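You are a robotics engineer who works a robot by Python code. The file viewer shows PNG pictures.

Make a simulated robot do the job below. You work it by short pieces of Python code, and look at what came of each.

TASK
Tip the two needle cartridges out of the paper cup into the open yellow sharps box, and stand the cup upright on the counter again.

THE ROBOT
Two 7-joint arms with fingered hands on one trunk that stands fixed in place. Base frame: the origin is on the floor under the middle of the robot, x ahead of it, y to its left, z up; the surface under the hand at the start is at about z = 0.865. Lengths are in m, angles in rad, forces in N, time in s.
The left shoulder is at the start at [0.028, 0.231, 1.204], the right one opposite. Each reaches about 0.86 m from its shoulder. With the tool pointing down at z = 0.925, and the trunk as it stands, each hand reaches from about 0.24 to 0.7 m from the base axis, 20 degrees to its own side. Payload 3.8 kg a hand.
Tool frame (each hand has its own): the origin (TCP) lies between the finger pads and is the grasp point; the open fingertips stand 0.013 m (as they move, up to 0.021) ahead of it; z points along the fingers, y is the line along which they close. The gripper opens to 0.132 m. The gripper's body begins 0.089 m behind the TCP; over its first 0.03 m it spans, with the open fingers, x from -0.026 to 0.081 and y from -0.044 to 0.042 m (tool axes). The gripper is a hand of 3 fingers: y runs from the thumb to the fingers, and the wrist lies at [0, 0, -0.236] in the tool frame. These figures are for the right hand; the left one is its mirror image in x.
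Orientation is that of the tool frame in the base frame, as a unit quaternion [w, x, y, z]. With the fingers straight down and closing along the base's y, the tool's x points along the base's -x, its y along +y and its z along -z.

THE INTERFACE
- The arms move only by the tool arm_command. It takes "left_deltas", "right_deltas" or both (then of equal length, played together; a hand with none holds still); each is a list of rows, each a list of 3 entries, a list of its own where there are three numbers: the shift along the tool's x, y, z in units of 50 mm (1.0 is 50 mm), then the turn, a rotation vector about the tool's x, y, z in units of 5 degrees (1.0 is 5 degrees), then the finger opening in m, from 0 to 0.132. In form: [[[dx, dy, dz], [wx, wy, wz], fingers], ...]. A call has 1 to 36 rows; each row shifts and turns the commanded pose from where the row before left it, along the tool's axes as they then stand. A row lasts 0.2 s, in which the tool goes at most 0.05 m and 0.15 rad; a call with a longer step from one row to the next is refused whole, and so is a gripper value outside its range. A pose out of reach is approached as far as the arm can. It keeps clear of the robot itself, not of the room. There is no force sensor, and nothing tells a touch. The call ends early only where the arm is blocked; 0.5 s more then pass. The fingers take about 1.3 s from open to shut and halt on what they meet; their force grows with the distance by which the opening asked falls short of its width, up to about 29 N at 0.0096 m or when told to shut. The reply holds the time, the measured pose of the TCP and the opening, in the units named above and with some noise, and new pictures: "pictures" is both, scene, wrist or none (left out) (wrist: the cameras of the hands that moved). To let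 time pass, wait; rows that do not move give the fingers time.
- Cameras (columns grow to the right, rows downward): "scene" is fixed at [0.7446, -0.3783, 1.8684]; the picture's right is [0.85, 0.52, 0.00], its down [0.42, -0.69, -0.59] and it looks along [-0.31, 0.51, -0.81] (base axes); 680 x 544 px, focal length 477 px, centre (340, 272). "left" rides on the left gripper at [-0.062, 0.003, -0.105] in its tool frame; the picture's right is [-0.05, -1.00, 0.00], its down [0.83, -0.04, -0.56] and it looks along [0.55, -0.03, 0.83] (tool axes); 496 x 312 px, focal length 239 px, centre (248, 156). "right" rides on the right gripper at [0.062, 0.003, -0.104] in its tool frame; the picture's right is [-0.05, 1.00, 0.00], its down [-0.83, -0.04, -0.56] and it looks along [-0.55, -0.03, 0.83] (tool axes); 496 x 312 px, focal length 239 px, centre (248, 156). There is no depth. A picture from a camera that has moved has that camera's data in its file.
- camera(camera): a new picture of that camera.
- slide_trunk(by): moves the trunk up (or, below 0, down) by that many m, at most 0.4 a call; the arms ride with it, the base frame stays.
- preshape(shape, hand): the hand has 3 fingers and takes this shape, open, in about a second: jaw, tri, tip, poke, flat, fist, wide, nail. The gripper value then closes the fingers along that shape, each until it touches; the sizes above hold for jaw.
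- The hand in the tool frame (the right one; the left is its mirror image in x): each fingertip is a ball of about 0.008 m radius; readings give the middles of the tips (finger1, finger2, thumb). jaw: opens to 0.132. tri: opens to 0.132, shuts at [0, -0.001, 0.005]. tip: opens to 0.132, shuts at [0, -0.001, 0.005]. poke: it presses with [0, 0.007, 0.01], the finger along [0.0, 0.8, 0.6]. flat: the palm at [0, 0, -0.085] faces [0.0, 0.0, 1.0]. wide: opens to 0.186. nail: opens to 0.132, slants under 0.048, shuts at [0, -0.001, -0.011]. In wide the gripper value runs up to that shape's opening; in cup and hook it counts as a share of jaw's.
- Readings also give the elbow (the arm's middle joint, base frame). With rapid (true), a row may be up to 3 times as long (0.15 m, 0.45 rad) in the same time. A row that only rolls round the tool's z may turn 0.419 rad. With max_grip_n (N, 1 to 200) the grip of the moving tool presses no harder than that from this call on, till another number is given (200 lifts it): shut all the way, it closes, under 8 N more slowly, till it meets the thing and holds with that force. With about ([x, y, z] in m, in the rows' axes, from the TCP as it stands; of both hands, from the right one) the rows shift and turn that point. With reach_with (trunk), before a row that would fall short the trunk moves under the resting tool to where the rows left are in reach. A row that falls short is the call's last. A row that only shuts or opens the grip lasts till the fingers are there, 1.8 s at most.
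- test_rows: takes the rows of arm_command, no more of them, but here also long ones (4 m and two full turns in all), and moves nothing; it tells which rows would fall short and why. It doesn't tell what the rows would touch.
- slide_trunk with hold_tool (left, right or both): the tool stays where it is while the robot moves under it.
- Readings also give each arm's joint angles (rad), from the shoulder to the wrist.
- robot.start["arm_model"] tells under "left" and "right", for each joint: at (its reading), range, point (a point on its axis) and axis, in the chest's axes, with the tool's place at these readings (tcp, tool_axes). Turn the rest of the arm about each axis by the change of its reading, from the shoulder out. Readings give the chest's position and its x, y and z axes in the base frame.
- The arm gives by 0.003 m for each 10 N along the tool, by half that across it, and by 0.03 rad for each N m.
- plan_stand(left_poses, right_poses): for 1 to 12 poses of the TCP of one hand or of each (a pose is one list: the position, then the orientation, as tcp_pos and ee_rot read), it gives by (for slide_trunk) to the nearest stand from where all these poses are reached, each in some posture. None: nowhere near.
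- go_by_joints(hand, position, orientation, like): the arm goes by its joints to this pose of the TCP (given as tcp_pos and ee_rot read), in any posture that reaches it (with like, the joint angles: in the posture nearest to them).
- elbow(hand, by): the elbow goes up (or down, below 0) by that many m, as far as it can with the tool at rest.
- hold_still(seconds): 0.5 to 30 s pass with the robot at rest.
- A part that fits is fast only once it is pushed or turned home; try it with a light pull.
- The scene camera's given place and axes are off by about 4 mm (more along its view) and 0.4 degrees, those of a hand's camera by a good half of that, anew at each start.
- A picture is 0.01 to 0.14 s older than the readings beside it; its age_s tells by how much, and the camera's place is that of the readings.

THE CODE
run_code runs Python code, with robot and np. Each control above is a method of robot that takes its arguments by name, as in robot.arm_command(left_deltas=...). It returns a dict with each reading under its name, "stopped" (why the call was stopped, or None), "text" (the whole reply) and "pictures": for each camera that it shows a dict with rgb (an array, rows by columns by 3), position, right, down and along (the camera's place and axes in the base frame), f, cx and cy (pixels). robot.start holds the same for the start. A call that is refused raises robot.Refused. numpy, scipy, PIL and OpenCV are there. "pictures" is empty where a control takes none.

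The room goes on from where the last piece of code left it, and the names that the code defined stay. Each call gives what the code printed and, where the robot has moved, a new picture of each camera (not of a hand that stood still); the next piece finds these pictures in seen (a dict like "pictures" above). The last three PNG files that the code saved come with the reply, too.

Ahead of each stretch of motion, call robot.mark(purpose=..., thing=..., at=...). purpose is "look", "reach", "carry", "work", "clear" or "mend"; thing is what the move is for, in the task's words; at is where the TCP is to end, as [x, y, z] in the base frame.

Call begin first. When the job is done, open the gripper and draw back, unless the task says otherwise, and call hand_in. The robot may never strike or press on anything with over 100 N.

Request:
begin()

```text
The code runs in /workdir/runs/start0.
time_s: 0.0
left_tcp_pos: [0.2753, 0.127, 1.3837]
left_ee_rot: [0.0, 0.0, 1.0, 0.001]
left_finger_gap: 0.132
left_shape: jaw
left_fingertips: [[-0.0121, 0.0744, 0.0051], [0.0119, 0.074, 0.0049], [-0.0003, -0.0754, 0.0043]]
left_joint angles: [2.82, 1.086, -1.597, 1.497, -0.569, 2.011, -0.4]
left_elbow: [0.1596, 0.3611, 1.4696]
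right_tcp_pos: [0.3557, -0.1079, 1.3484]
right_ee_rot: [0.001, 0.001, 1.0, 0.001]
right_finger_gap: 0.1319
right_shape: jaw
right_fingertips: [[0.012, 0.0746, 0.0048], [-0.0117, 0.0737, 0.0045], [-0.0004, -0.0751, 0.0036]]
right_joint angles: [2.559, 0.976, -1.421, 1.379, 2.356, -2.011, -0.436]
right_elbow: [0.2252, -0.336, 1.439]
trunk travel left (down, up): [-0.467, 0.014]
chest position: [-0.0045, -0.0002, 1.1722]
chest axes: [[0.9818, -0.0002, -0.1901], [0.0002, 1.0, 0.0], [0.1901, 0.0, 0.9818]]
at 0 s; pictures: scene, right, left
```

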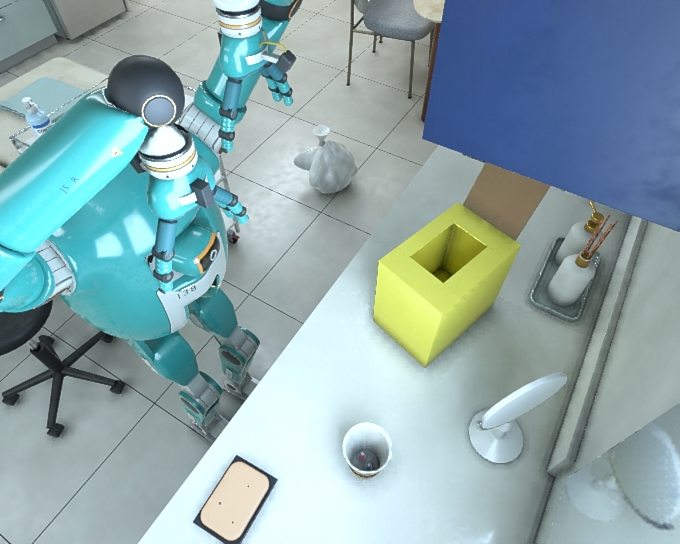

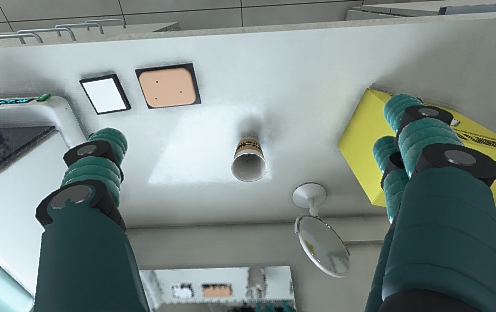

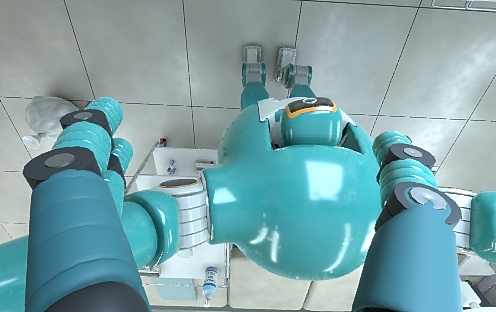

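```python
import numpy as np, cv2
from PIL import Image
S=robot.start
print(S.keys())
for k,p in S['pictures'].items():
    print(k,{a:b for a,b in p.items() if a!='rgb'})
print(S['arm_model'])
def crop(rgb,x0,y0,x1,y1,s,name):
    im=Image.fromarray(rgb[y0:y1,x0:x1]).resize(((x1-x0)*s,(y1-y0)*s),Image.BICUBIC); im.save(name)
P=S['pictures']
crop(P['scene']['rgb'],320,400,420,500,8,'a.png')
crop(P['scene']['rgb'],350,180,550,380,5,'b.png')
crop(P['right']['rgb'],200,110,300,210,8,'c.png')
```

```text
dict_keys(['stopped', 'text', 'time_s', 'left_tcp_pos', 'left_ee_rot', 'left_finger_gap', 'left_shape', 'left_fingertips', 'left_joint angles', 'left_elbow', 'right_tcp_pos', 'right_ee_rot', 'right_finger_gap', 'right_shape', 'right_fingertips', 'right_joint angles', 'right_elbow', 'trunk travel left (down, up)', 'chest position', 'chest axes', 'pictures', 'arm_model'])
scene {'position': array([ 0.7446, -0.3783,  1.8684]), 'right': array([0.8537, 0.5208, 0.    ]), 'down': array([ 0.4196, -0.6879, -0.5922]), 'along': array([-0.3084,  0.5056, -0.8058]), 'f': 477.0, 'cx': 340.0, 'cy': 272.0, 'age_s': 0.078}
right {'position': array([ 0.2924, -0.1051,  1.4524]), 'right': array([5.240e-02, 9.986e-01, 1.000e-04]), 'down': array([ 0.8294, -0.0435,  0.5569]), 'along': array([ 0.5562, -0.029 , -0.8305]), 'f': 239.3, 'cx': 248.0, 'cy': 156.0, 'age_s': 0.048}
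left {'position': array([0.3391, 0.1309, 1.4878]), 'right': array([ 5.100e-02, -9.987e-01,  9.000e-04]), 'down': array([-0.8308, -0.0419,  0.555 ]), 'along': array([-0.5542, -0.0291, -0.8319]), 'f': 239.3, 'cx': 248.0, 'cy': 156.0, 'age_s': 0.032}
{'left': {'at': [2.81958, 1.0849, -1.59767, 1.49679, -0.56845, 2.00992, -0.39985], 'range': [[-1.15192, 2.96706], [-0.40143, 2.56563], [-2.56563, 2.56563], [0.03491, 2.51327], [-2.86234, 2.86234], [-2.00713, 2.00713], [-3.00197, 3.00197]], 'point': [[0.02, 0.1739, 0.0], [0.0265, 0.2312, 0.038], [0.0481, 0.2773, 0.1202], [0.106, 0.3591, 0.3245], [0.1373, 0.2957, 0.3948], [0.1909, 0.127, 0.4929], [0.2014, 0.127, 0.4389]], 'axis': [[0.0, -0.9553, -0.2955], [-0.9486, -0.0935, 0.3023], [-0.2239, -0.4769, -0.85], [0.9423, 0.117, -0.3138], [-0.2649, 0.8336, -0.4848], [0.9043, 0.3892, 0.1751], [-0.1902, 0.0004, 0.9817]], 'slides': [False, False, False, False, False, False, False], 'tcp': [0.2359, 0.1269, 0.2609], 'tool_axes': [[-0.9817, 0.0, -0.1902], [0.0001, 1.0, -0.0004], [0.1902, -0.0004, -0.9817]]}, 'right': {'at': [2.55795, 0.97599, -1.42035, 1.37864, 2.35654, -2.0101, -0.43598], 'range': [[-1.15192, 2.96706], [-0.40143, 2.56563], [-2.56563, 2.56563], [0.03491, 2.51327], [-2.86234, 2.86234], [-2.00713, 2.00713], [-3.00197, 3.00197]], 'point': [[0.02, -0.1739, 0.0], [0.0312, -0.2319, 0.0357], [0.0728, -0.2711, 0.1138], [0.1762, -0.3355, 0.306], [0.2155, -0.2744, 0.3743], [0.275, -0.1086, 0.4739], [0.2856, -0.1085, 0.4199]], 'axis': [[0.0, -0.9553, 0.2955], [0.8344, -0.1629, -0.5265], [0.4299, -0.4054, 0.8067], [-0.8767, 0.0263, 0.4804], [0.2941, 0.8195, 0.4919], [0.8892, -0.4232, 0.1735], [0.1921, 0.0012, -0.9814]], 'slides': [False, False, False, False, False, False, False], 'tcp': [0.3204, -0.1083, 0.2419], 'tool_axes': [[-0.9814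, 0.001, -0.1921], [0.0008, 1.0, 0.0014], [0.1921, 0.0012, -0.9814]]}}
at 0 s; pictures: a.png, b.png, c.png
```

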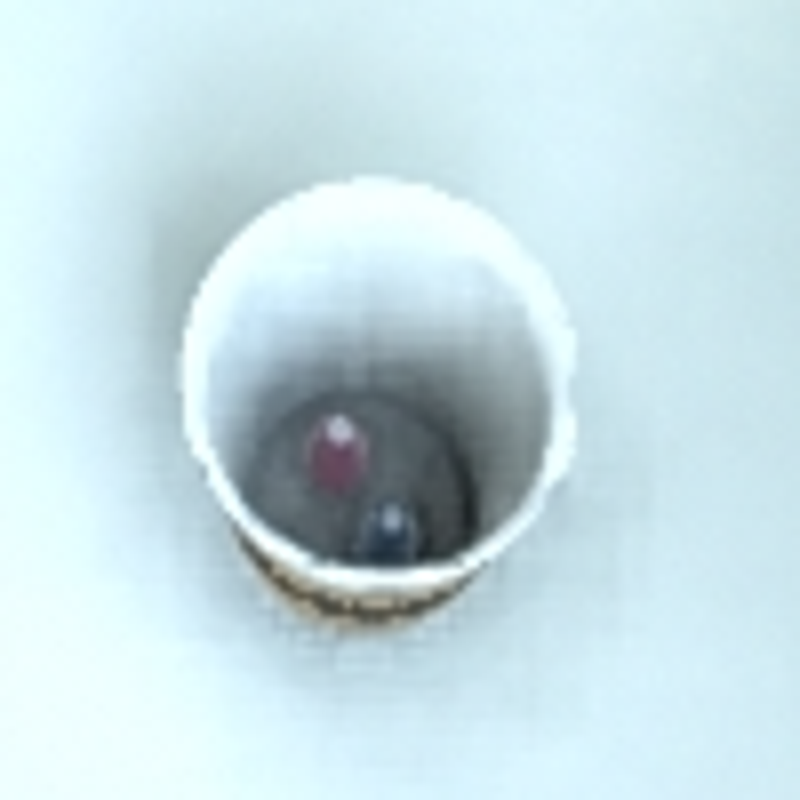

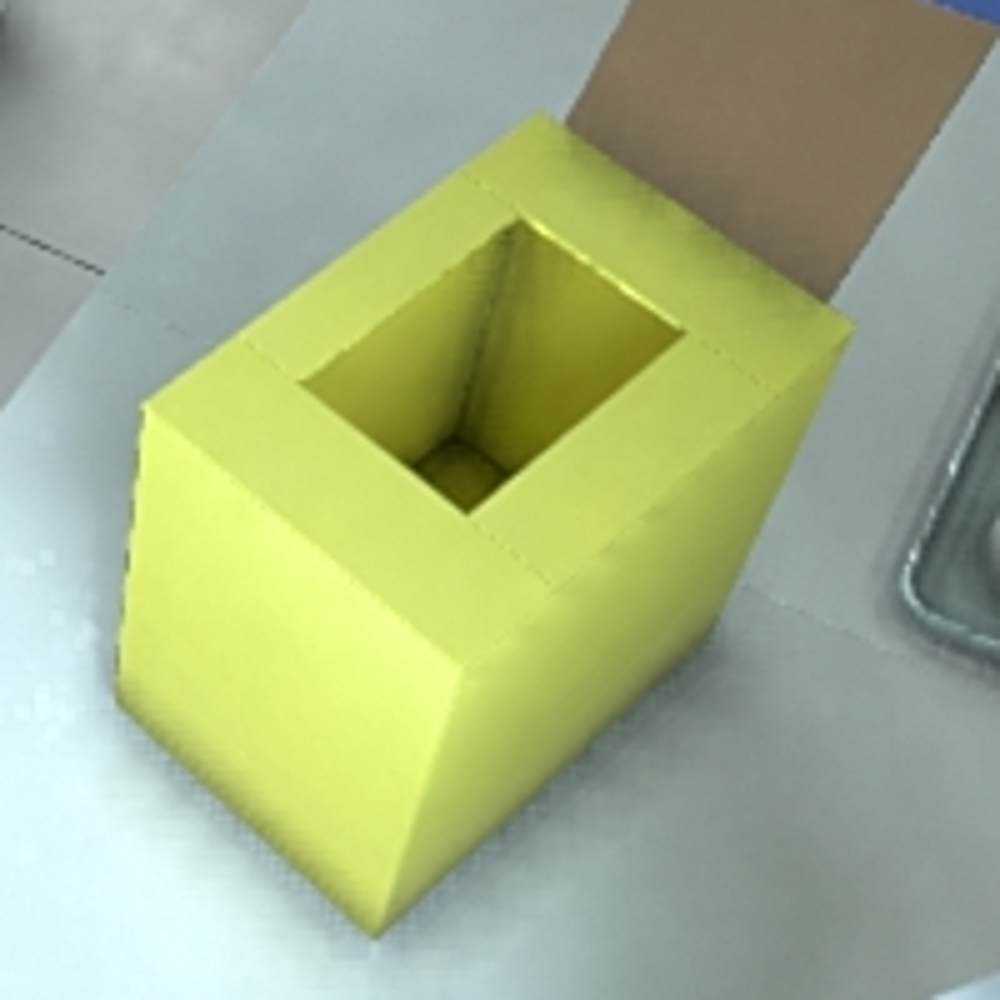

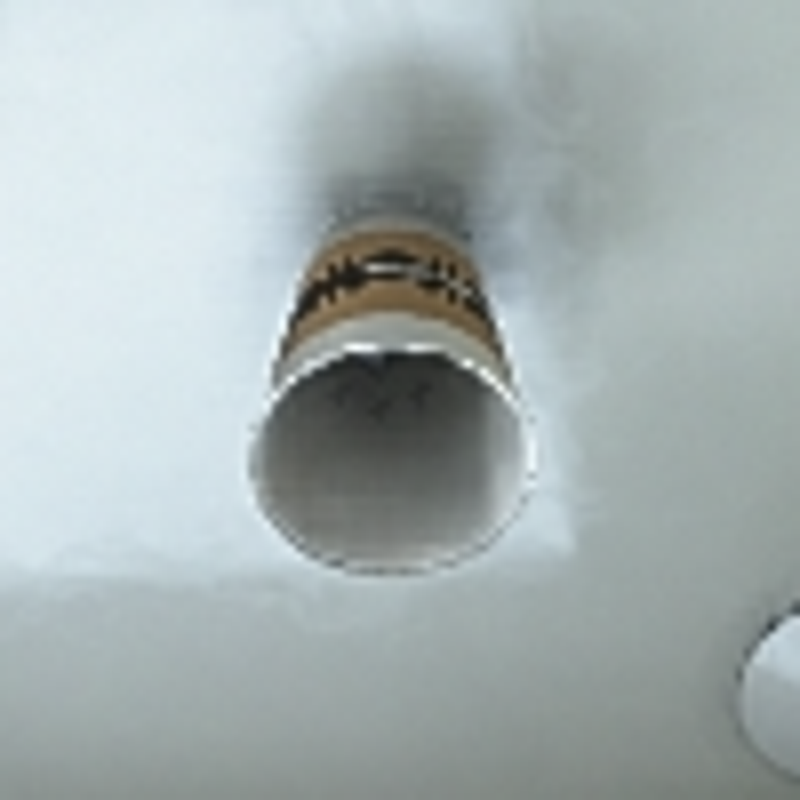

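```python
def ray(p,u,v):
    d=p['along']+p['right']*(u-p['cx'])/p['f']+p['down']*(v-p['cy'])/p['f']
    return np.array(p['position']),d/np.linalg.norm(d)
def onz(p,u,v,z):
    o,d=ray(p,u,v); return o+d*(z-o[2])/d[2]
def tri(*rs):
    A=np.zeros((3,3));b=np.zeros(3)
    for o,d in rs:
        M=np.eye(3)-np.outer(d,d);A+=M;b+=M@o
    x=np.linalg.solve(A,b)
    return x,[round(np.linalg.norm(np.cross(x-o,d)),4) for o,d in rs]
def proj(p,X):
    q=np.array(X)-p['position']
    z=q@p['along']
    return np.array([p['cx']+p['f']*(q@p['right'])/z,p['cy']+p['f']*(q@p['down'])/z])
np.set_printoptions(precision=4,suppress=True)
sc=P['scene'];rc=P['right']
print('cup rim',tri(ray(sc,367.3,447.5),ray(rc,249,167.6)))
c,_=tri(ray(sc,367.3,447.5),ray(rc,249,167.6))
print(np.linalg.norm(onz(sc,320+182/8,447.5,c[2])-onz(sc,320+578/8,447.5,c[2])), np.linalg.norm(onz(rc,200+248/8,167.6,c[2])-onz(rc,200+537/8,167.6,c[2])))
def b(u,v): return 350+u/5,180+v/5
for nm,uv in dict(bl=(117,700),bf=(377,940),br=(712,635)).items(): print(nm,onz(sc,*b(*uv),0.865))
for z in (1.0,1.02,1.04,1.06):
    print(z,[onz(sc,*b(*uv),z) for uv in [(143,405),(462,668),(855,325),(543,112)]])
crop(rc['rgb'],320,70,496,230,5,'a.png')
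crop(rc['rgb'],60,40,230,130,6,'b.png')
crop(sc['rgb'],170,430,300,544,6,'c.png')
```

```text
cup rim (array([ 0.653 , -0.1251,  0.9642]), [np.float64(0.004), np.float64(0.004)])
0.0916653288031892 0.09172471482460152
bl [0.5053 0.17   0.865 ]
bf [0.6675 0.1211 0.865 ]
br [0.7389 0.356  0.865 ]
1.0 [array([0.4716, 0.2396, 1.    ]), array([0.6549, 0.1862, 1.    ]), array([0.7354, 0.4562, 1.    ]), array([0.5546, 0.5095, 1.    ])]
1.02 [array([0.4779, 0.2253, 1.02  ]), array([0.657 , 0.1732, 1.02  ]), array([0.7356, 0.437 , 1.02  ]), array([0.559 , 0.4891, 1.02  ])]
1.04 [array([0.4842, 0.2111, 1.04  ]), array([0.6591, 0.1602, 1.04  ]), array([0.7358, 0.4178, 1.04  ]), array([0.5634, 0.4686, 1.04  ])]
1.06 [array([0.4905, 0.1969, 1.06  ]), array([0.6611, 0.1472, 1.06  ]), array([0.736 , 0.3986, 1.06  ]), array([0.5678, 0.4482, 1.06  ])]
at 0 s; pictures: a.png, b.png, c.png
```

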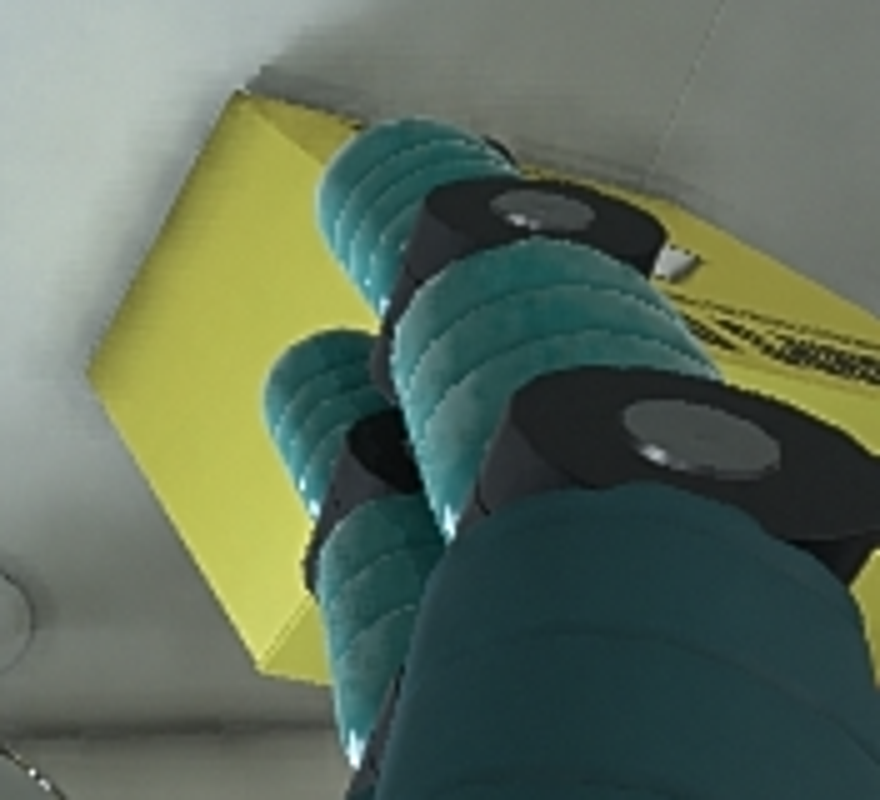

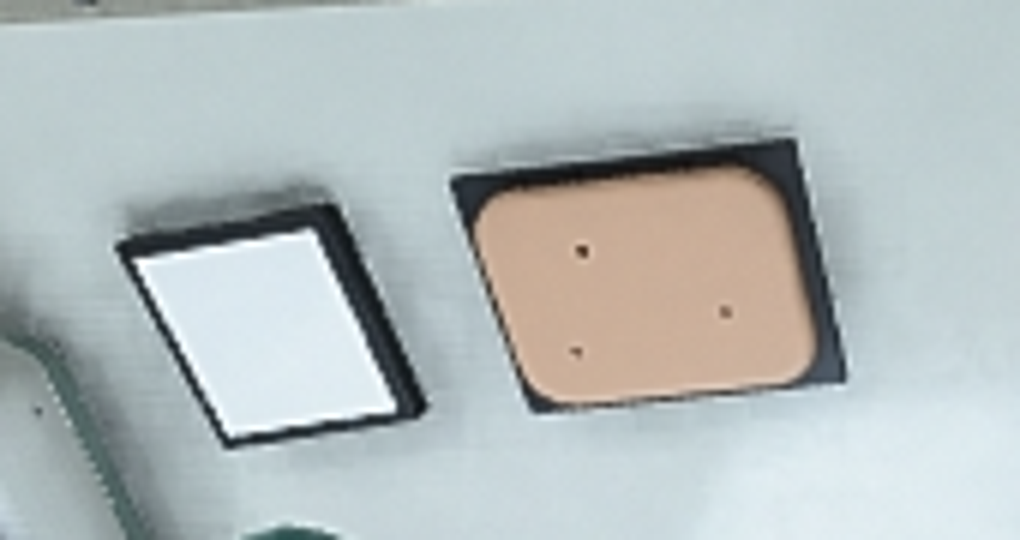

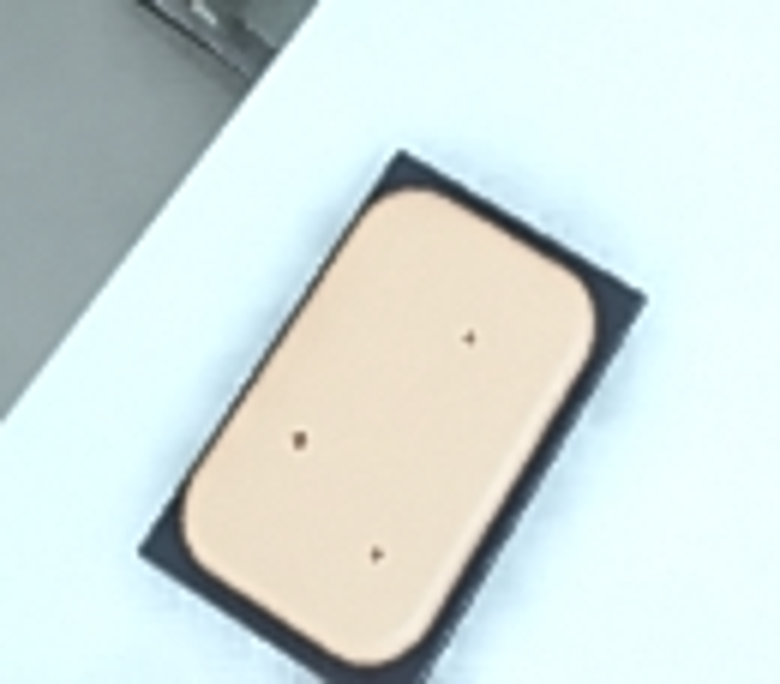

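```python
def A(u,v): return 320+u/5,70+v/5
def B(u,v): return 60+u/6,40+v/6
def C(u,v): return 170+u/6,430+v/6
pairs={'pad1':(C(402,150),B(795,139)),'pad2':(C(647,297),B(846,380)),'pad3':(C(138,550),B(451,177)),
'dot1':(C(299,440),B(582,251)),'dot2':(C(469,338),B(726,312)),'dot3':(C(376,554),B(576,352)),
'box bl':(b(117,700),A(238,91)),'box bf':(b(377,940),A(88,374)),'box top f':(b(462,668),A(259,671)),
'mirror base':((496,436),(309,195)),'mirror':((524,401),(323,246))}
for k,(a_,b_) in pairs.items(): print(k,tri(ray(sc,*a_),ray(rc,*b_)))
for z in (1.08,1.09,1.10,1.11):
    print(z,[onz(sc,*b(*uv),z) for uv in [(143,405),(462,668),(855,325),(543,112)]])
    print('  hole',[onz(sc,*b(*uv),z) for uv in [(300,382),(468,516),(686,331),(521,217)]])
print('edge',onz(sc,139,544,.865),onz(sc,437,146,.865),onz(rc,0,46,.865),onz(rc,496,13,.865))
print('back',onz(sc,548,480,.865),onz(rc,248,223,.865))
crop(sc['rgb'],400,0,680,260,3,'a.png')
crop(sc['rgb'],440,340,680,544,4,'b.png')
crop(rc['rgb'],0,0,496,312,2,'c.png')
```

```text
pad1 (array([ 0.4189, -0.2482,  0.8489]), [np.float64(0.0031), np.float64(0.0031)])
pad2 (array([ 0.5196, -0.2434,  0.8525]), [np.float64(0.003), np.float64(0.003)])
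pad3 (array([ 0.4258, -0.3898,  0.8509]), [np.float64(0.0029), np.float64(0.0029)])
dot1 (array([ 0.4535, -0.3384,  0.8671]), [np.float64(0.0032), np.float64(0.0032)])
dot2 (array([ 0.4813, -0.2855,  0.8677]), [np.float64(0.0036), np.float64(0.0036)])
dot3 (array([ 0.4953, -0.3515,  0.8682]), [np.float64(0.0029), np.float64(0.0029)])
box bl (array([0.5021, 0.1824, 0.8523]), [np.float64(0.0049), np.float64(0.0049)])
box bf (array([0.6669, 0.1329, 0.8521]), [np.float64(0.0048), np.float64(0.0048)])
box top f (array([0.6644, 0.1292, 1.0943]), [np.float64(0.0036), np.float64(0.0036)])
mirror base (array([0.8611, 0.0678, 0.8533]), [np.float64(0.0039), np.float64(0.0039)])
mirror (array([0.8583, 0.0638, 1.0536]), [np.float64(0.0027), np.float64(0.0027)])
1.08 [array([0.4968, 0.1826, 1.08  ]), array([0.6632, 0.1342, 1.08  ]), array([0.7362, 0.3793, 1.08  ]), array([0.5721, 0.4277, 1.08  ])]
  hole [array([0.5473, 0.2277, 1.08  ]), array([0.6358, 0.2012, 1.08  ]), array([0.6757, 0.3385, 1.08  ]), array([0.5894, 0.3624, 1.08  ])]
1.09 [array([0.4999, 0.1755, 1.09  ]), array([0.6642, 0.1277, 1.09  ]), array([0.7363, 0.3697, 1.09  ]), array([0.5743, 0.4175, 1.09  ])]
  hole [array([0.5498, 0.2201, 1.09  ]), array([0.6372, 0.1939, 1.09  ]), array([0.6765, 0.3294, 1.09  ]), array([0.5914, 0.353 , 1.09  ])]
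1.1 [array([0.5031, 0.1684, 1.1   ]), array([0.6653, 0.1212, 1.1   ]), array([0.7364, 0.3601, 1.1   ]), array([0.5765, 0.4073, 1.1   ])]
  hole [array([0.5523, 0.2124, 1.1   ]), array([0.6385, 0.1865, 1.1   ]), array([0.6774, 0.3203, 1.1   ]), array([0.5933, 0.3436, 1.1   ])]
1.11 [array([0.5062, 0.1613, 1.11  ]), array([0.6663, 0.1147, 1.11  ]), array([0.7365, 0.3505, 1.11  ]), array([0.5787, 0.397 , 1.11  ])]
  hole [array([0.5548, 0.2047, 1.11  ]), array([0.6399, 0.1792, 1.11  ]), array([0.6783, 0.3112, 1.11  ]), array([0.5953, 0.3342, 1.11  ])]
edge [ 0.3683 -0.4714  0.865 ] [0.365  0.8474 0.865 ] [ 0.3576 -0.6694  0.865 ] [0.3504 0.416  0.865 ]
back [0.9774 0.0298 0.865 ] [ 0.9789 -0.141   0.865 ]
at 0 s; pictures: a.png, b.png, c.png
```

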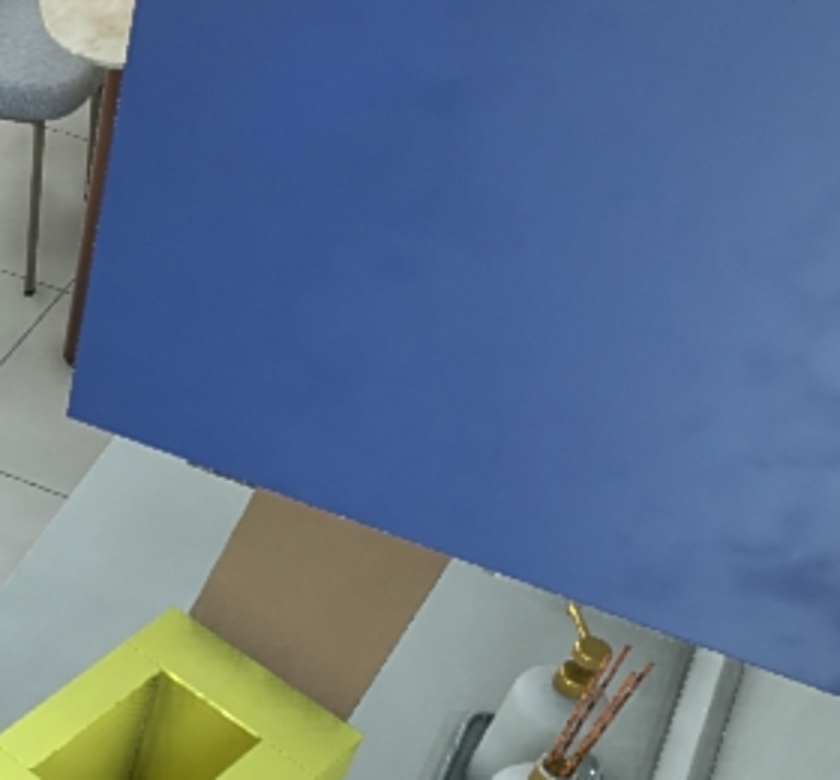

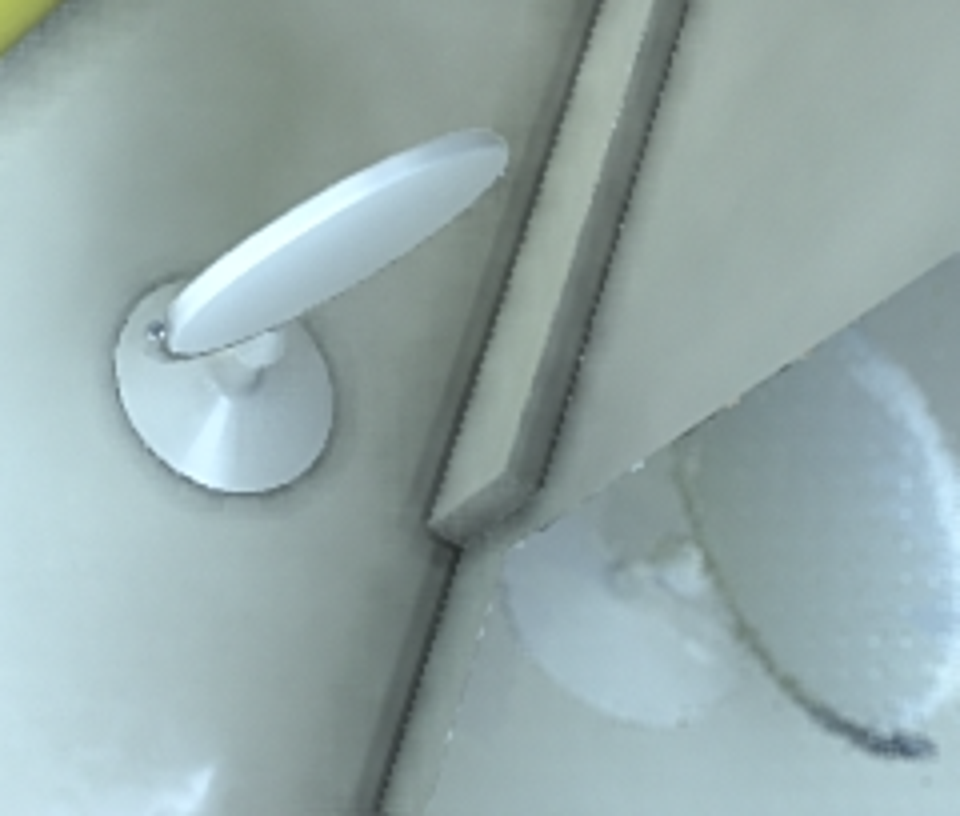

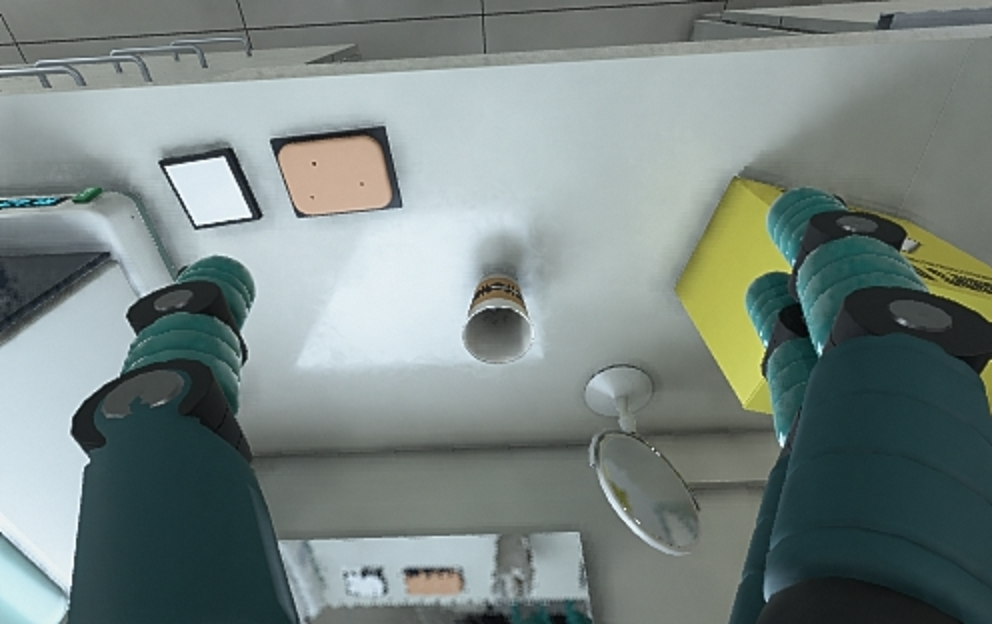

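```python
from scipy.spatial.transform import Rotation as Rot, Slerp
def q2R(q): return Rot.from_quat([q[1],q[2],q[3],q[0]]).as_matrix()
def R2q(R):
    q=Rot.from_matrix(R).as_quat(); return [q[3],q[0],q[1],q[2]]
def pose(r): return np.array(r['left_tcp_pos']),q2R(r['left_ee_rot'])
def Rside(yaw,pitch,roll=0):
    y,p=np.radians([yaw,pitch])
    z=np.array([np.cos(y)*np.cos(p),np.sin(y)*np.cos(p),-np.sin(p)])
    yy=np.array([-np.sin(y),np.cos(y),0]); x=np.cross(yy,z)
    return np.c_[x,yy,z]@Rot.from_rotvec([0,0,np.radians(roll)]).as_matrix()
def rows_from(p0,R0,poses,g):
    rows=[];p,R=p0,R0
    gs=g if hasattr(g,'__len__') else [g]*len(poses)
    for (p1,R1),gg in zip(poses,gs):
        d=R.T@(p1-p); w=Rot.from_matrix(R.T@R1).as_rotvec()
        rows.append([(d/0.05).tolist(),(np.degrees(w)/5).tolist(),float(gg)])
        p,R=p1,R1
    return rows
def stats(rows): return len(rows),max(np.linalg.norm(r[0])*.05 for r in rows),max(np.radians(np.linalg.norm(r[1])*5) for r in rows)
def bez(pts,t):
    pts=[np.array(p,float) for p in pts]
    while len(pts)>1: pts=[a*(1-t)+b_*t for a,b_ in zip(pts[:-1],pts[1:])]
    return pts[0]
def ease(t,a=0.25):
    v=1/(1-a)
    return v*t*t/(2*a) if t<a else (1-v*(1-t)**2/(2*a) if t>1-a else v*(t-a/2))
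def slerp(Ra,Rb,t): return Slerp([0,1],Rot.from_matrix([Ra,Rb]))(min(1,max(0,t))).as_matrix()
p0,R0=pose(S)
YAW,PIT=-30,15
Rg=Rside(YAW,PIT); print(Rg)
cup=np.array([0.653,-0.125,0.915])
pre=cup-0.12*Rg[:,2]
N=18
path1=[(bez([p0,[0.32,0.12,1.2],pre-0.12*Rg[:,2]+[0,0,0.03],pre],ease((i+1)/N)),slerp(R0,Rg,ease((i+1)/N))) for i in range(N)]
rows=rows_from(p0,R0,path1,0.132); print(stats(rows))
for p,R in path1: print(p,p-0.236*R[:,2])
t=robot.test_rows(left_deltas=rows); print(t['text'])
for roll in (-145,145):
    yw=-30 if roll<0 else 5
    pp=np.array([0.60,0.20,1.18]) if roll<0 else np.array([0.64,0.34,1.18])
    path=path1+[(cup,Rg),(cup+[0,0,0.27],Rg),(pp,Rside(yw,15,roll*0.5)),(pp,Rside(yw,15,roll))]
    t=robot.test_rows(left_deltas=rows_from(p0,R0,path,0.132)); print(roll,t['text'])
```

```text
[[-0.2241  0.5     0.8365]
 [ 0.1294  0.866  -0.483 ]
 [-0.9659  0.     -0.2588]]
(18, np.float64(0.046056839805003025), np.float64(0.10339969728636578))
[0.2764 0.1268 1.3792] [0.2739 0.127  1.6151]
[0.28   0.1259 1.3655] [0.2701 0.1282 1.6013]
[0.2866 0.1235 1.3428] [0.2644 0.1294 1.5777]
[0.2972 0.1183 1.311 ] [0.2581 0.1296 1.5434]
[0.3125 0.1092 1.2715] [0.2526 0.1278 1.499 ]
[0.3303 0.097  1.2315] [0.25   0.1237 1.4518]
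[0.3498 0.0827 1.1925] [0.2501 0.1178 1.4035]
[0.3708 0.0665 1.1549] [0.253  0.1105 1.3546]
[0.3931 0.0491 1.1189] [0.2586 0.1022 1.3054]
[0.4162 0.0308 1.0849] [0.2667 0.0932 1.2565]
[0.44   0.0121 1.0533] [0.2773 0.0838 1.2084]
[ 0.4642 -0.0064  1.0244] [0.2901 0.0746 1.1617]
[ 0.4883 -0.0244  0.9986] [0.305  0.0658 1.1167]
[ 0.5116 -0.0409  0.9767] [0.3213 0.058  1.0753]
[ 0.5298 -0.0531  0.9617] [0.3356 0.0526 1.0442]
[ 0.5426 -0.0611  0.9525] [0.3463 0.0492 1.0231]
[ 0.5501 -0.0656  0.9476] [0.353  0.0475 1.0111]
[ 0.5526 -0.067   0.9461] [0.3552 0.0469 1.0071]
left hand would fall short: row 14, 15, 16, 17 (row 14: joint 5 at its end (1 is at the shoulder); short by 0.024 m and 0.07 rad; another posture of the arm reaches the last pose; with reach_with the robot looks for a place from which the rows are in reach)
left fingertips at the last pose, as now bent (base frame): [[0.598, -0.008, 0.956], [0.592, -0.005, 0.933], [0.52, -0.135, 0.945]]
-145 left hand would fall short: row 14, 15, 16, 17, 18, 19, 20 (row 14: joint 5 at its end (1 is at the shoulder); short by 0.024 m and 0.07 rad; another posture of the arm reaches the last pose; with reach_with the robot looks for a place from which the rows are in reach)
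left fingertips at the last pose, as now bent (base frame): [[0.567, 0.157, 1.128], [0.564, 0.143, 1.147], [0.645, 0.245, 1.22]]
145 left hand would fall short: row 14, 15, 16, 17, 18, 19, 20 (row 14: joint 5 at its end (1 is at the shoulder); short by 0.024 m and 0.07 rad; another posture of the arm reaches the last pose; with reach_with the robot looks for a place from which the rows are in reach)
left fingertips at the last pose, as now bent (base frame): [[0.66, 0.273, 1.209], [0.664, 0.287, 1.228], [0.629, 0.4, 1.136]]
at 0 s; pictures: scene
```

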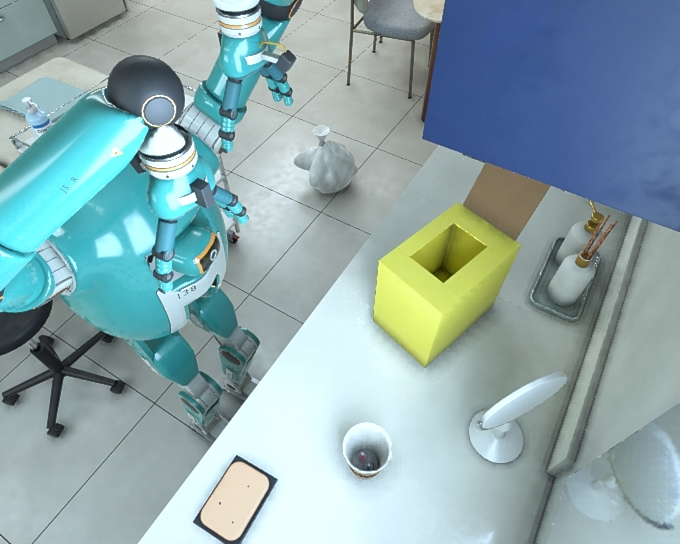

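```python
AM=S['arm_model']
Cp=np.array(S['chest position']);CR=np.array(S['chest axes']).T
print(CR)
def fk(q,h='left',Cp=Cp,CR=CR):
    m=AM[h];R=np.eye(3);t=np.zeros(3);pts=[];axs=[]
    for i in range(7):
        a=np.array(m['axis'][i]);a/=np.linalg.norm(a);p=np.array(m['point'][i])
        pts.append(Cp+CR@(R@p+t));axs.append(CR@R@a)
        Ri=Rot.from_rotvec(a*(q[i]-m['at'][i])).as_matrix()
        t=t+R@(p-Ri@p);R=R@Ri
    return Cp+CR@(R@np.array(m['tcp'])+t),CR@R@np.array(m['tool_axes']).T,np.array(pts),np.array(axs)
print(fk(S['left_joint angles'])[:3])
from scipy.optimize import least_squares
def ik(p,R,q0,h='left',w=0.01,ez=None):
    lo,hi=np.array(AM[h]['range']).T
    def f(q):
        pp,RR,pts,_=fk(q,h)
        return np.r_[(pp-p)*10,Rot.from_matrix(R.T@RR).as_rotvec()*3,w*(q-q0),[] if ez is None else [pts[3][2]-ez]]
    s=least_squares(f,np.clip(q0,lo+1e-3,hi-1e-3),bounds=(lo,hi))
    return s.x,np.linalg.norm(s.fun[:6])
q=np.array(S['left_joint angles'])
for p,R in path1+[(cup,Rg)]:
    q,e=ik(p,R,q);print(q.round(2),round(e,3),fk(q)[2][3])
```

```text
[[ 0.9818  0.0002  0.1901]
 [-0.0002  1.      0.    ]
 [-0.1901  0.      0.9818]]
(array([0.2765, 0.1271, 1.3838]), array([[-1.    ,  0.0004,  0.001 ],
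       [ 0.0003,  1.    , -0.0003],
       [-0.001 , -0.0003, -1.    ]]), array([[0.0152, 0.1737, 1.1684],
       [0.0288, 0.231 , 1.2045],
       [0.0656, 0.2772, 1.281 ],
       [0.1611, 0.3592, 1.4706],
       [0.2051, 0.2958, 1.5338],
       [0.2763, 0.1272, 1.6201],
       [0.2764, 0.1272, 1.5651]]))
[ 2.82  1.1  -1.6   1.52 -0.58  1.99 -0.4 ] 0.0 [0.1605 0.3621 1.4695]
[ 2.81  1.12 -1.59  1.59 -0.6   1.94 -0.4 ] 0.0 [0.1598 0.3706 1.4654]
[ 2.79  1.17 -1.59  1.7  -0.65  1.84 -0.39] 0.0 [0.1595 0.3828 1.4587]
[ 2.77  1.21 -1.59  1.85 -0.72  1.71 -0.38] 0.0 [0.1603 0.3963 1.4498]
[ 2.73  1.25 -1.59  2.   -0.83  1.55 -0.35] 0.0 [0.1642 0.4073 1.4399]
[ 2.68  1.26 -1.61  2.15 -0.98  1.38 -0.3 ] 0.0 [0.1722 0.4118 1.4316]
[ 2.62  1.24 -1.65  2.26 -1.17  1.23 -0.2 ] 0.0 [0.1857 0.4092 1.4249]
[ 2.55  1.19 -1.69  2.35 -1.41  1.1  -0.07] 0.0 [0.2062 0.3993 1.4175]
[ 2.45  1.12 -1.73  2.4  -1.71  1.04  0.11] 0.0 [0.2346 0.3837 1.4041]
[ 2.32  1.03 -1.76  2.42 -2.03  1.05  0.27] 0.0 [0.2681 0.3657 1.3801]
[ 2.19  0.94 -1.79  2.39 -2.33  1.09  0.38] 0.0 [0.2993 0.3482 1.3469]
[ 2.07  0.85 -1.82  2.33 -2.58  1.13  0.44] 0.0 [0.3238 0.3325 1.3096]
[ 1.96  0.77 -1.85  2.24 -2.81  1.15  0.47] 0.0 [0.3406 0.3189 1.2724]
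[ 1.77  0.73 -1.7   2.12 -2.86  1.16  0.29] 0.21 [0.35   0.3216 1.2165]
[ 2.49 -0.03 -2.57  1.99 -2.86  1.1   1.53] 0.354 [0.2653 0.0525 1.3385]
[ 2.43 -0.04 -2.57  1.92 -2.86  1.14  1.49] 0.401 [0.2755 0.0519 1.3192]
[ 2.39 -0.05 -2.57  1.88 -2.86  1.17  1.47] 0.436 [0.2806 0.0517 1.3082]
[ 2.38 -0.06 -2.57  1.86 -2.86  1.17  1.46] 0.448 [0.2822 0.0517 1.3046]
[ 2.12 -0.06 -2.57  1.26 -2.86  0.8   1.22] 0.429 [0.315  0.0703 1.2309]
at 0 s; pictures: none, as the robot has not moved
```

```python
rng=np.random.default_rng(0)
def allik(p,R,ez,h='left',n=25):
    lo,hi=np.array(AM[h]['range']).T;out=[]
    for _ in range(n):
        q,e=ik(p,R,rng.uniform(lo,hi),h,w=1e-4,ez=ez)
        el=fk(q,h)[2][3]
        if e<2e-3 and abs(el[2]-ez)<2e-3 and not any(np.abs(q-o).max()<0.1 for o in out): out.append(q)
    return out
for nm,p,R,ezs in [('pre',pre,Rg,(0.95,1.0,1.1,1.2)),('grasp',cup,Rg,(0.97,1.05,1.15)),('lift',cup+[-0.03,0.1,0.27],Rg,(1.02,1.1,1.2)),('sup',np.array([.6,.2,1.18]),Rside(-30,15,-140),(1.0,1.1,1.2)),('pro',np.array([.64,.34,1.18]),Rside(0,15,140),(1.0,1.1,1.2))]:
    for ez in ezs:
        for q in allik(p,R,ez,n=14): print(nm,ez,q.round(2),fk(q)[2][3].round(3))
```

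```text
pre 0.95 [ 0.88  0.45 -0.93  1.89 -0.16 -0.92  2.57] [0.253 0.322 0.95 ]
pre 1.0 [ 1.05  0.56 -1.14  1.9  -0.19 -0.96  2.85] [0.288 0.339 1.   ]
pre 1.1 [ 1.41  0.65 -1.55  1.9  -0.2  -1.04 -2.96] [0.337 0.331 1.1  ]
pre 1.2 [ 1.79  0.57 -1.99  1.9  -0.18 -1.12 -2.5 ] [0.36  0.276 1.2  ]
grasp 0.97 [ 1.04  0.22 -0.88  1.31 -0.17 -0.62  2.57] [0.285 0.235 0.97 ]
grasp 1.15 [ 1.7   0.34 -1.92  1.31 -0.18 -0.78 -2.49] [0.36  0.213 1.15 ]
lift 1.02 [ 1.17  0.28 -0.3   1.84 -2.78  1.29 -1.21] [0.319 0.253 1.02 ]
lift 1.02 [ 1.17  0.28 -0.3   1.84  0.36 -1.29  1.93] [0.319 0.253 1.02 ]
lift 1.1 [ 1.34  0.62 -0.65  1.85  0.5  -1.11  2.34] [0.336 0.334 1.1  ]
lift 1.1 [ 1.34  0.62 -0.65  1.85 -2.65  1.11 -0.8 ] [0.336 0.334 1.1  ]
lift 1.2 [ 1.62  0.86 -1.08  1.86 -2.6   0.92 -0.41] [0.334 0.37  1.2  ]
lift 1.2 [ 1.62  0.86 -1.08  1.86  0.54 -0.92  2.73] [0.334 0.37  1.2  ]
sup 1.0 [ 0.87  0.67  0.1   2.01  0.9  -1.26 -2.17] [0.251 0.405 1.   ]
sup 1.1 [ 1.61 -0.34  1.3   2.04 -0.02 -1.91  2.89] [0.303 0.07  1.1  ]
sup 1.1 [ 0.91  1.14 -0.27  2.01 -2.12  0.84  1.3 ] [0.214 0.498 1.1  ]
sup 1.1 [ 0.91  1.14 -0.27  2.01  1.02 -0.84 -1.84] [0.214 0.498 1.1  ]
sup 1.2 [ 1.2   1.45 -0.77  2.03  0.96 -0.52 -1.51] [0.191 0.522 1.2  ]
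sup 1.2 [ 2.01 -0.35  1.8   2.04 -0.31 -1.85  2.51] [0.296 0.038 1.2  ]
sup 1.2 [ 2.01 -0.35  1.8   2.04  2.83  1.85 -0.63] [0.296 0.038 1.2  ]
pro 1.0 [ 0.86  0.67  0.16  1.94  0.43 -1.34 -0.59] [0.249 0.408 1.   ]
pro 1.0 [ 1.16  0.01  0.74  1.96  0.04 -1.53 -1.36] [0.304 0.199 1.   ]
pro 1.0 [ 0.86  0.67  0.16  1.94 -2.71  1.34  2.56] [0.249 0.408 1.   ]
pro 1.1 [ 0.88  1.16 -0.23  1.95  0.58 -1.08 -0.1 ] [0.205 0.504 1.1  ]
pro 1.2 [ 1.16  1.48 -0.74  1.96  0.58 -0.87  0.29] [0.182 0.527 1.2  ]
pro 1.2 [ 1.98 -0.26  1.78  1.98  2.77  1.37  0.89] [0.312 0.061 1.2  ]
pro 1.2 [ 1.16  1.48 -0.74  1.96 -2.56  0.87 -2.85] [0.182 0.527 1.2  ]
at 0 s; pictures: none, as the robot has not moved
```

```python
def mkpath1(Rg,pre,N=18):
    return [(bez([p0,[0.32,0.12,1.2],pre-0.12*Rg[:,2]+[0,0,0.03],pre],ease((i+1)/N)),slerp(R0,Rg,ease((i+1)/N))) for i in range(N)]
for pit in (15,25,35):
  for yw in (-50,-40,-30,-20,-10,0):
    Rg_=Rside(yw,pit);pre_=cup-0.12*Rg_[:,2]
    out=[]
    for ez in (1.0,1.1,1.2):
        q,e=ik(cup,Rg_,np.array([1.3,.4,-1.3,1.3,0.2,-.7,2.5]),w=1e-4,ez=ez)
        q2,e2=ik(cup,Rg_,np.array([1.3,.4,-1.3,1.3,0.2,-.7,-2.5]),w=1e-4,ez=ez)
        if e2<e: q=q2
        out.append((round(q[4]-np.pi,2),round(-q[5],2)))
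    path=mkpath1(Rg_,pre_)+[(cup,Rg_),(cup+[0,0,0.27],Rg_)]
    t=robot.test_rows(left_deltas=rows_from(p0,R0,path,0.132))
    print(pit,yw,np.array(out).tolist(),t['text'].split('\n')[0][:110])
print(t.keys())
```

```text
15 -50 [[-2.36, 0.24], [-3.91, 0.24], [-3.97, 0.66]] every row is in reach
15 -40 [[-3.12, 0.41], [-3.5, 0.49], [-3.58, 0.7]] every row is in reach
15 -30 [[-3.34, 0.65], [-3.35, 0.73], [-3.25, 0.82]] left hand would fall short: row 14, 15, 16, 17, 18, 19, 20 (row 14: joint 5 at its end (1 is at the shoulder);
15 -20 [[-3.43, 0.87], [-3.24, 0.95], [-2.97, 0.93]] every row is in reach
15 -10 [[-3.51, 1.05], [-3.13, 1.13], [-2.67, 1.0]] every row is in reach
15 0 [[-3.65, 1.16], [-3.01, 1.26], [-2.24, 0.96]] left hand would fall short: row 20 (row 20: the arm would meet the other arm; short by 0.019 m and 0.0 rad; an
25 -50 [[-2.3, 0.55], [-2.51, 0.24], [-3.9, 0.29]] every row is in reach
25 -40 [[-2.73, 0.62], [-2.88, 0.47], [-3.29, 0.44]] every row is in reach
25 -30 [[-3.0, 0.77], [-2.96, 0.71], [-3.01, 0.63]] left hand would fall short: row 17, 18, 19 (row 17: joint 5 at its end (1 is at the shoulder); short by 0.012 
25 -20 [[-3.18, 0.94], [-2.93, 0.9], [-2.8, 0.8]] every row is in reach
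25 -10 [[-3.31, 1.09], [-2.91, 1.08], [-2.6, 0.92]] every row is in reach
25 0 [[-3.48, 1.2], [-2.9, 1.22], [-2.32, 0.98]] left hand would fall short: row 20 (row 20: the arm would meet the other arm; short by 0.042 m and 0.0 rad; an
35 -50 [[-2.37, 0.86], [-2.05, 0.48], [-2.23, 0.1]] every row is in reach
35 -40 [[-2.61, 0.88], [-2.42, 0.61], [-2.5, 0.36]] every row is in reach
35 -30 [[-2.84, 0.96], [-2.61, 0.77], [-2.55, 0.53]] every row is in reach
35 -20 [[-3.03, 1.07], [-2.7, 0.94], [-2.49, 0.72]] every row is in reach
35 -10 [[-3.21, 1.17], [-2.74, 1.1], [-2.38, 0.86]] every row is in reach
35 0 [[-3.5, 1.22], [-2.85, 1.24], [-2.19, 0.94]] left hand would fall short: row 20 (row 20: the arm would meet the other arm; short by 0.056 m and 0.0 rad; an
dict_keys(['stopped', 'text', 'left hand would fall short', 'left fingertips at the last pose, as now bent (base frame)', 'pictures'])
at 0 s; pictures: scene
```

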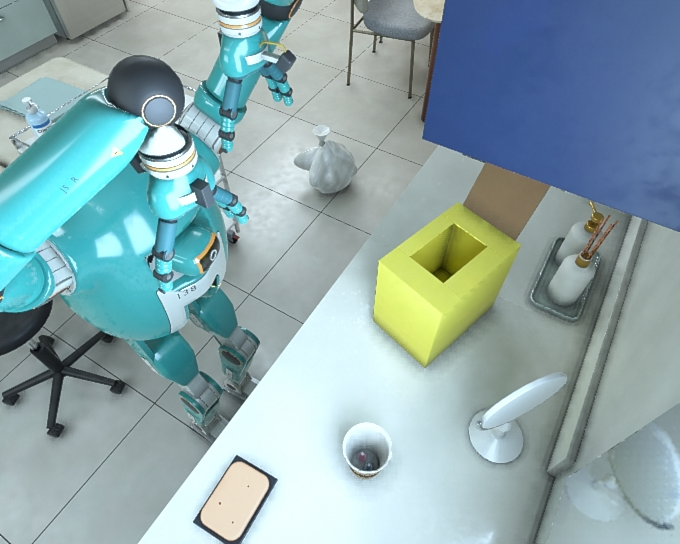

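```python
YAW,PIT=-12,17
Rg=Rside(YAW,PIT)
a_t=Rg.T@np.array([0,0,1.])   # cup axis in the tool frame
def Rpour(tau,dyaw,pp):
    # cup axis tilted by tau toward dyaw, tool z pitched down by pp
    t,d,p=np.radians([tau,dyaw,pp])
    a=np.array([np.sin(t)*np.cos(d),np.sin(t)*np.sin(d),np.cos(t)])
    c=(a_t[2]+np.cos(t)*np.sin(p))/np.sin(t)/np.cos(p)
    yw=d-np.arccos(c)
    z=np.array([np.cos(yw)*np.cos(p),np.sin(yw)*np.cos(p),-np.sin(p)])
    return Rot.align_vectors([a,z],[a_t,[0,0,1]])[0].as_matrix(),a,np.degrees(yw)
hole=np.array([0.614,0.270,1.095]); la=np.array([0.275,0.961,0])
def pourpose(tau,lip,dyaw=82,pp=14,u=0.05,r=0.046):
    R,a,yw=Rpour(tau,dyaw,pp)
    dn=np.array([0,0,-1.]);dn=dn-a*(dn@a);dn/=np.linalg.norm(dn)
    return lip-u*a-r*dn,R
hand=np.array([[x,y,z] for x in(-.028,.028) for y,z in((.05,.01),(-.05,.01),(.068,-.045),(-.068,-.045),(.046,-.138),(-.046,-.138))]+[[-.085,y,z] for y in(-.025,.025) for z in(-.089,-.135)])
lip=hole-0.03*la+[0,0,0.03]
for tau in (50,70,90,110,125,135):
    p,R=pourpose(tau,lip)
    H=p+hand@R.T;i=H[:,2].argmin()
    print(tau,p,round(Rpour(tau,82,14)[2]),'lowest',H[i],hand[i],'top',H[:,2].max().round(3))
pre=cup-0.12*Rg[:,2]
def mkpath1(Rg,pre,N=18):
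    return [(bez([p0,[0.32,0.13,1.17],pre-0.11*Rg[:,2]+[0,0.02,0.03],pre],ease((i+1)/N)),slerp(R0,Rg,ease((i+1)/N))) for i in range(N)]
path1=mkpath1(Rg,pre)
rest=[(cup,Rg),(cup+[0,0.01,0.1],Rg),(np.array([.63,-.03,1.15]),Rside(-20,17)),(np.array([.61,.1,1.2]),Rside(-20,15,-15))]+[pourpose(t,lip) for t in (50,90,135)]
path=path1+rest+rest[-2::-1]
print(stats(rows_from(p0,R0,path1,0.132)))
print(robot.test_rows(left_deltas=rows_from(p0,R0,path,0.132))['text'])
q=np.array(S['left_joint angles'])
for p,R in path1+rest:
    q,e=ik(p,R,q);print(p,q.round(2),round(e,3),fk(q)[2][3],fk(q)[2][5])
```

```text
50 [0.5963 0.174  1.1281] -19 lowest [0.545  0.2122 1.0703] [ 0.028  0.068 -0.045] top 1.231
70 [0.597  0.1791 1.1511] -21 lowest [0.5373 0.1949 1.091 ] [ 0.028  0.068 -0.045] top 1.235
90 [0.5988 0.1917 1.171 ] -26 lowest [0.5539 0.2383 1.114 ] [-0.028  0.068 -0.045] top 1.251
110 [0.6014 0.2102 1.1853] -32 lowest [0.5467 0.2387 1.125 ] [-0.028  0.068 -0.045] top 1.271
125 [0.6037 0.2267 1.1914] -41 lowest [0.5914 0.2181 1.1352] [-0.028  0.05   0.01 ] top 1.276
135 [0.6054 0.2384 1.1929] -50 lowest [0.5569 0.337  1.132 ] [-0.085  0.025 -0.089] top 1.273
(18, np.float64(0.046864657276511686), np.float64(0.09548384700904544))
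every row is in reach
left fingertips at the last pose, as now bent (base frame): [[0.678, -0.055, 0.925], [0.671, -0.054, 0.902], [0.643, -0.2, 0.914]]
[0.2764 0.127  1.3784] [ 2.82  1.1  -1.6   1.53 -0.58  1.99 -0.39] 0.0 [0.1604 0.3623 1.4694] [0.2739 0.1268 1.6148]
[0.2799 0.1267 1.3628] [ 2.81  1.13 -1.6   1.6  -0.6   1.93 -0.39] 0.0 [0.1598 0.371  1.4652] [0.27   0.1273 1.5989]
[0.2864 0.1246 1.3371] [ 2.79  1.16 -1.6   1.72 -0.65  1.84 -0.37] 0.0 [0.1595 0.3827 1.4588] [0.2642 0.1267 1.5724]
[0.2966 0.119  1.3023] [ 2.77  1.2  -1.6   1.87 -0.73  1.71 -0.34] 0.0 [0.1609 0.3935 1.4513] [0.2572 0.1232 1.5353]
[0.311  0.1078 1.2604] [ 2.74  1.22 -1.62  2.03 -0.85  1.55 -0.27] 0.0 [0.1665 0.3985 1.4449] [0.2506 0.1149 1.4888]
[0.3276 0.0923 1.2194] [ 2.7   1.19 -1.64  2.16 -0.99  1.39 -0.18] 0.0 [0.1774 0.3936 1.4418] [0.2462 0.1026 1.4411]
[0.3458 0.0736 1.1806] [ 2.66  1.13 -1.68  2.26 -1.18  1.26 -0.04] 0.0 [0.1941 0.3783 1.4409] [0.2441 0.0873 1.3935]
[0.3654 0.0524 1.1442] [ 2.6   1.04 -1.73  2.32 -1.41  1.16  0.13] 0.0 [0.2168 0.3529 1.4387] [0.2444 0.0697 1.3464]
[0.3862 0.0298 1.1101] [ 2.54  0.92 -1.77  2.34 -1.66  1.13  0.33] 0.0 [0.2443 0.32   1.4302] [0.247  0.0508 1.2999]
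[0.4079 0.0063 1.0785] [ 2.46  0.78 -1.81  2.33 -1.9   1.15  0.5 ] 0.0 [0.2729 0.284  1.4126] [0.2519 0.0312 1.2542]
[ 0.4304 -0.017   1.0495] [ 2.38  0.66 -1.85  2.28 -2.11  1.2   0.63] 0.0 [0.2978 0.2489 1.3875] [0.2589 0.0117 1.2095]
[ 0.4534 -0.0394  1.0232] [ 2.3   0.53 -1.9   2.2  -2.29  1.26  0.72] 0.0 [0.3166 0.217  1.3585] [ 0.2681 -0.0067  1.1661]
[ 0.4768 -0.0601  0.9996] [ 2.23  0.43 -1.96  2.1  -2.44  1.31  0.78] 0.0 [0.3293 0.1894 1.3282] [ 0.2793 -0.0235  1.1243]
[ 0.4995 -0.0777  0.9795] [ 2.17  0.33 -2.01  1.99 -2.57  1.34  0.82] 0.0 [0.3369 0.1671 1.2989] [ 0.292  -0.0374  1.0853]
[ 0.5177 -0.0895  0.9655] [ 2.12  0.27 -2.05  1.9  -2.66  1.36  0.84] 0.0 [0.3404 0.1523 1.276 ] [ 0.3035 -0.0462  1.0554]
[ 0.5305 -0.0965  0.9565] [ 2.08  0.23 -2.08  1.83 -2.72  1.37  0.86] 0.0 [0.3418 0.1435 1.2601] [ 0.3123 -0.0511  1.035 ]
[ 0.5382 -0.1001  0.9516] [ 2.06  0.2  -2.1   1.79 -2.76  1.38  0.87] 0.0 [0.3424 0.139  1.2507] [ 0.3178 -0.0534  1.0231]
[ 0.5408 -0.1011  0.9501] [ 2.06  0.19 -2.11  1.77 -2.77  1.38  0.87] 0.0 [0.3425 0.1375 1.2476] [ 0.3197 -0.0541  1.0191]
[ 0.653 -0.125  0.915] [ 1.9   0.09 -2.16  1.22 -2.8   1.01  0.76] 0.0 [0.3427 0.1227 1.1871] [ 0.4319 -0.078   0.9841]
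[ 0.653 -0.115  1.015] [ 2.11  0.24 -2.1   1.42 -2.67  1.    0.69] 0.0 [0.3401 0.1465 1.2711] [ 0.4319 -0.068   1.084 ]
[ 0.63 -0.03  1.15] [ 2.38  0.7  -2.12  1.83 -2.72  0.8   0.62] 0.0 [0.2989 0.2671 1.3835] [0.4176 0.0473 1.219 ]
[0.61 0.1  1.2 ] [ 2.41  1.16 -2.12  2.06 -2.8   0.69  0.69] 0.0 [0.2397 0.402  1.3837] [0.3955 0.1781 1.2611]
[0.5963 0.174  1.1281] [ 1.49  1.39 -1.27  2.18 -2.86  0.78  0.86] 0.0 [0.2234 0.4995 1.2245] [0.379  0.2471 1.1853]
[0.5988 0.1917 1.171 ] [ 1.43  1.49 -1.1   2.1  -2.55  0.54  1.28] 0.0 [0.1954 0.5159 1.2318] [0.3919 0.2905 1.2281]
[0.6054 0.2384 1.1929] [ 0.92  1.17 -0.19  1.63 -1.26  0.87  0.5 ] 0.0 [0.211  0.5027 1.1085] [0.4594 0.4152 1.2501]
at 0 s; pictures: scene
```

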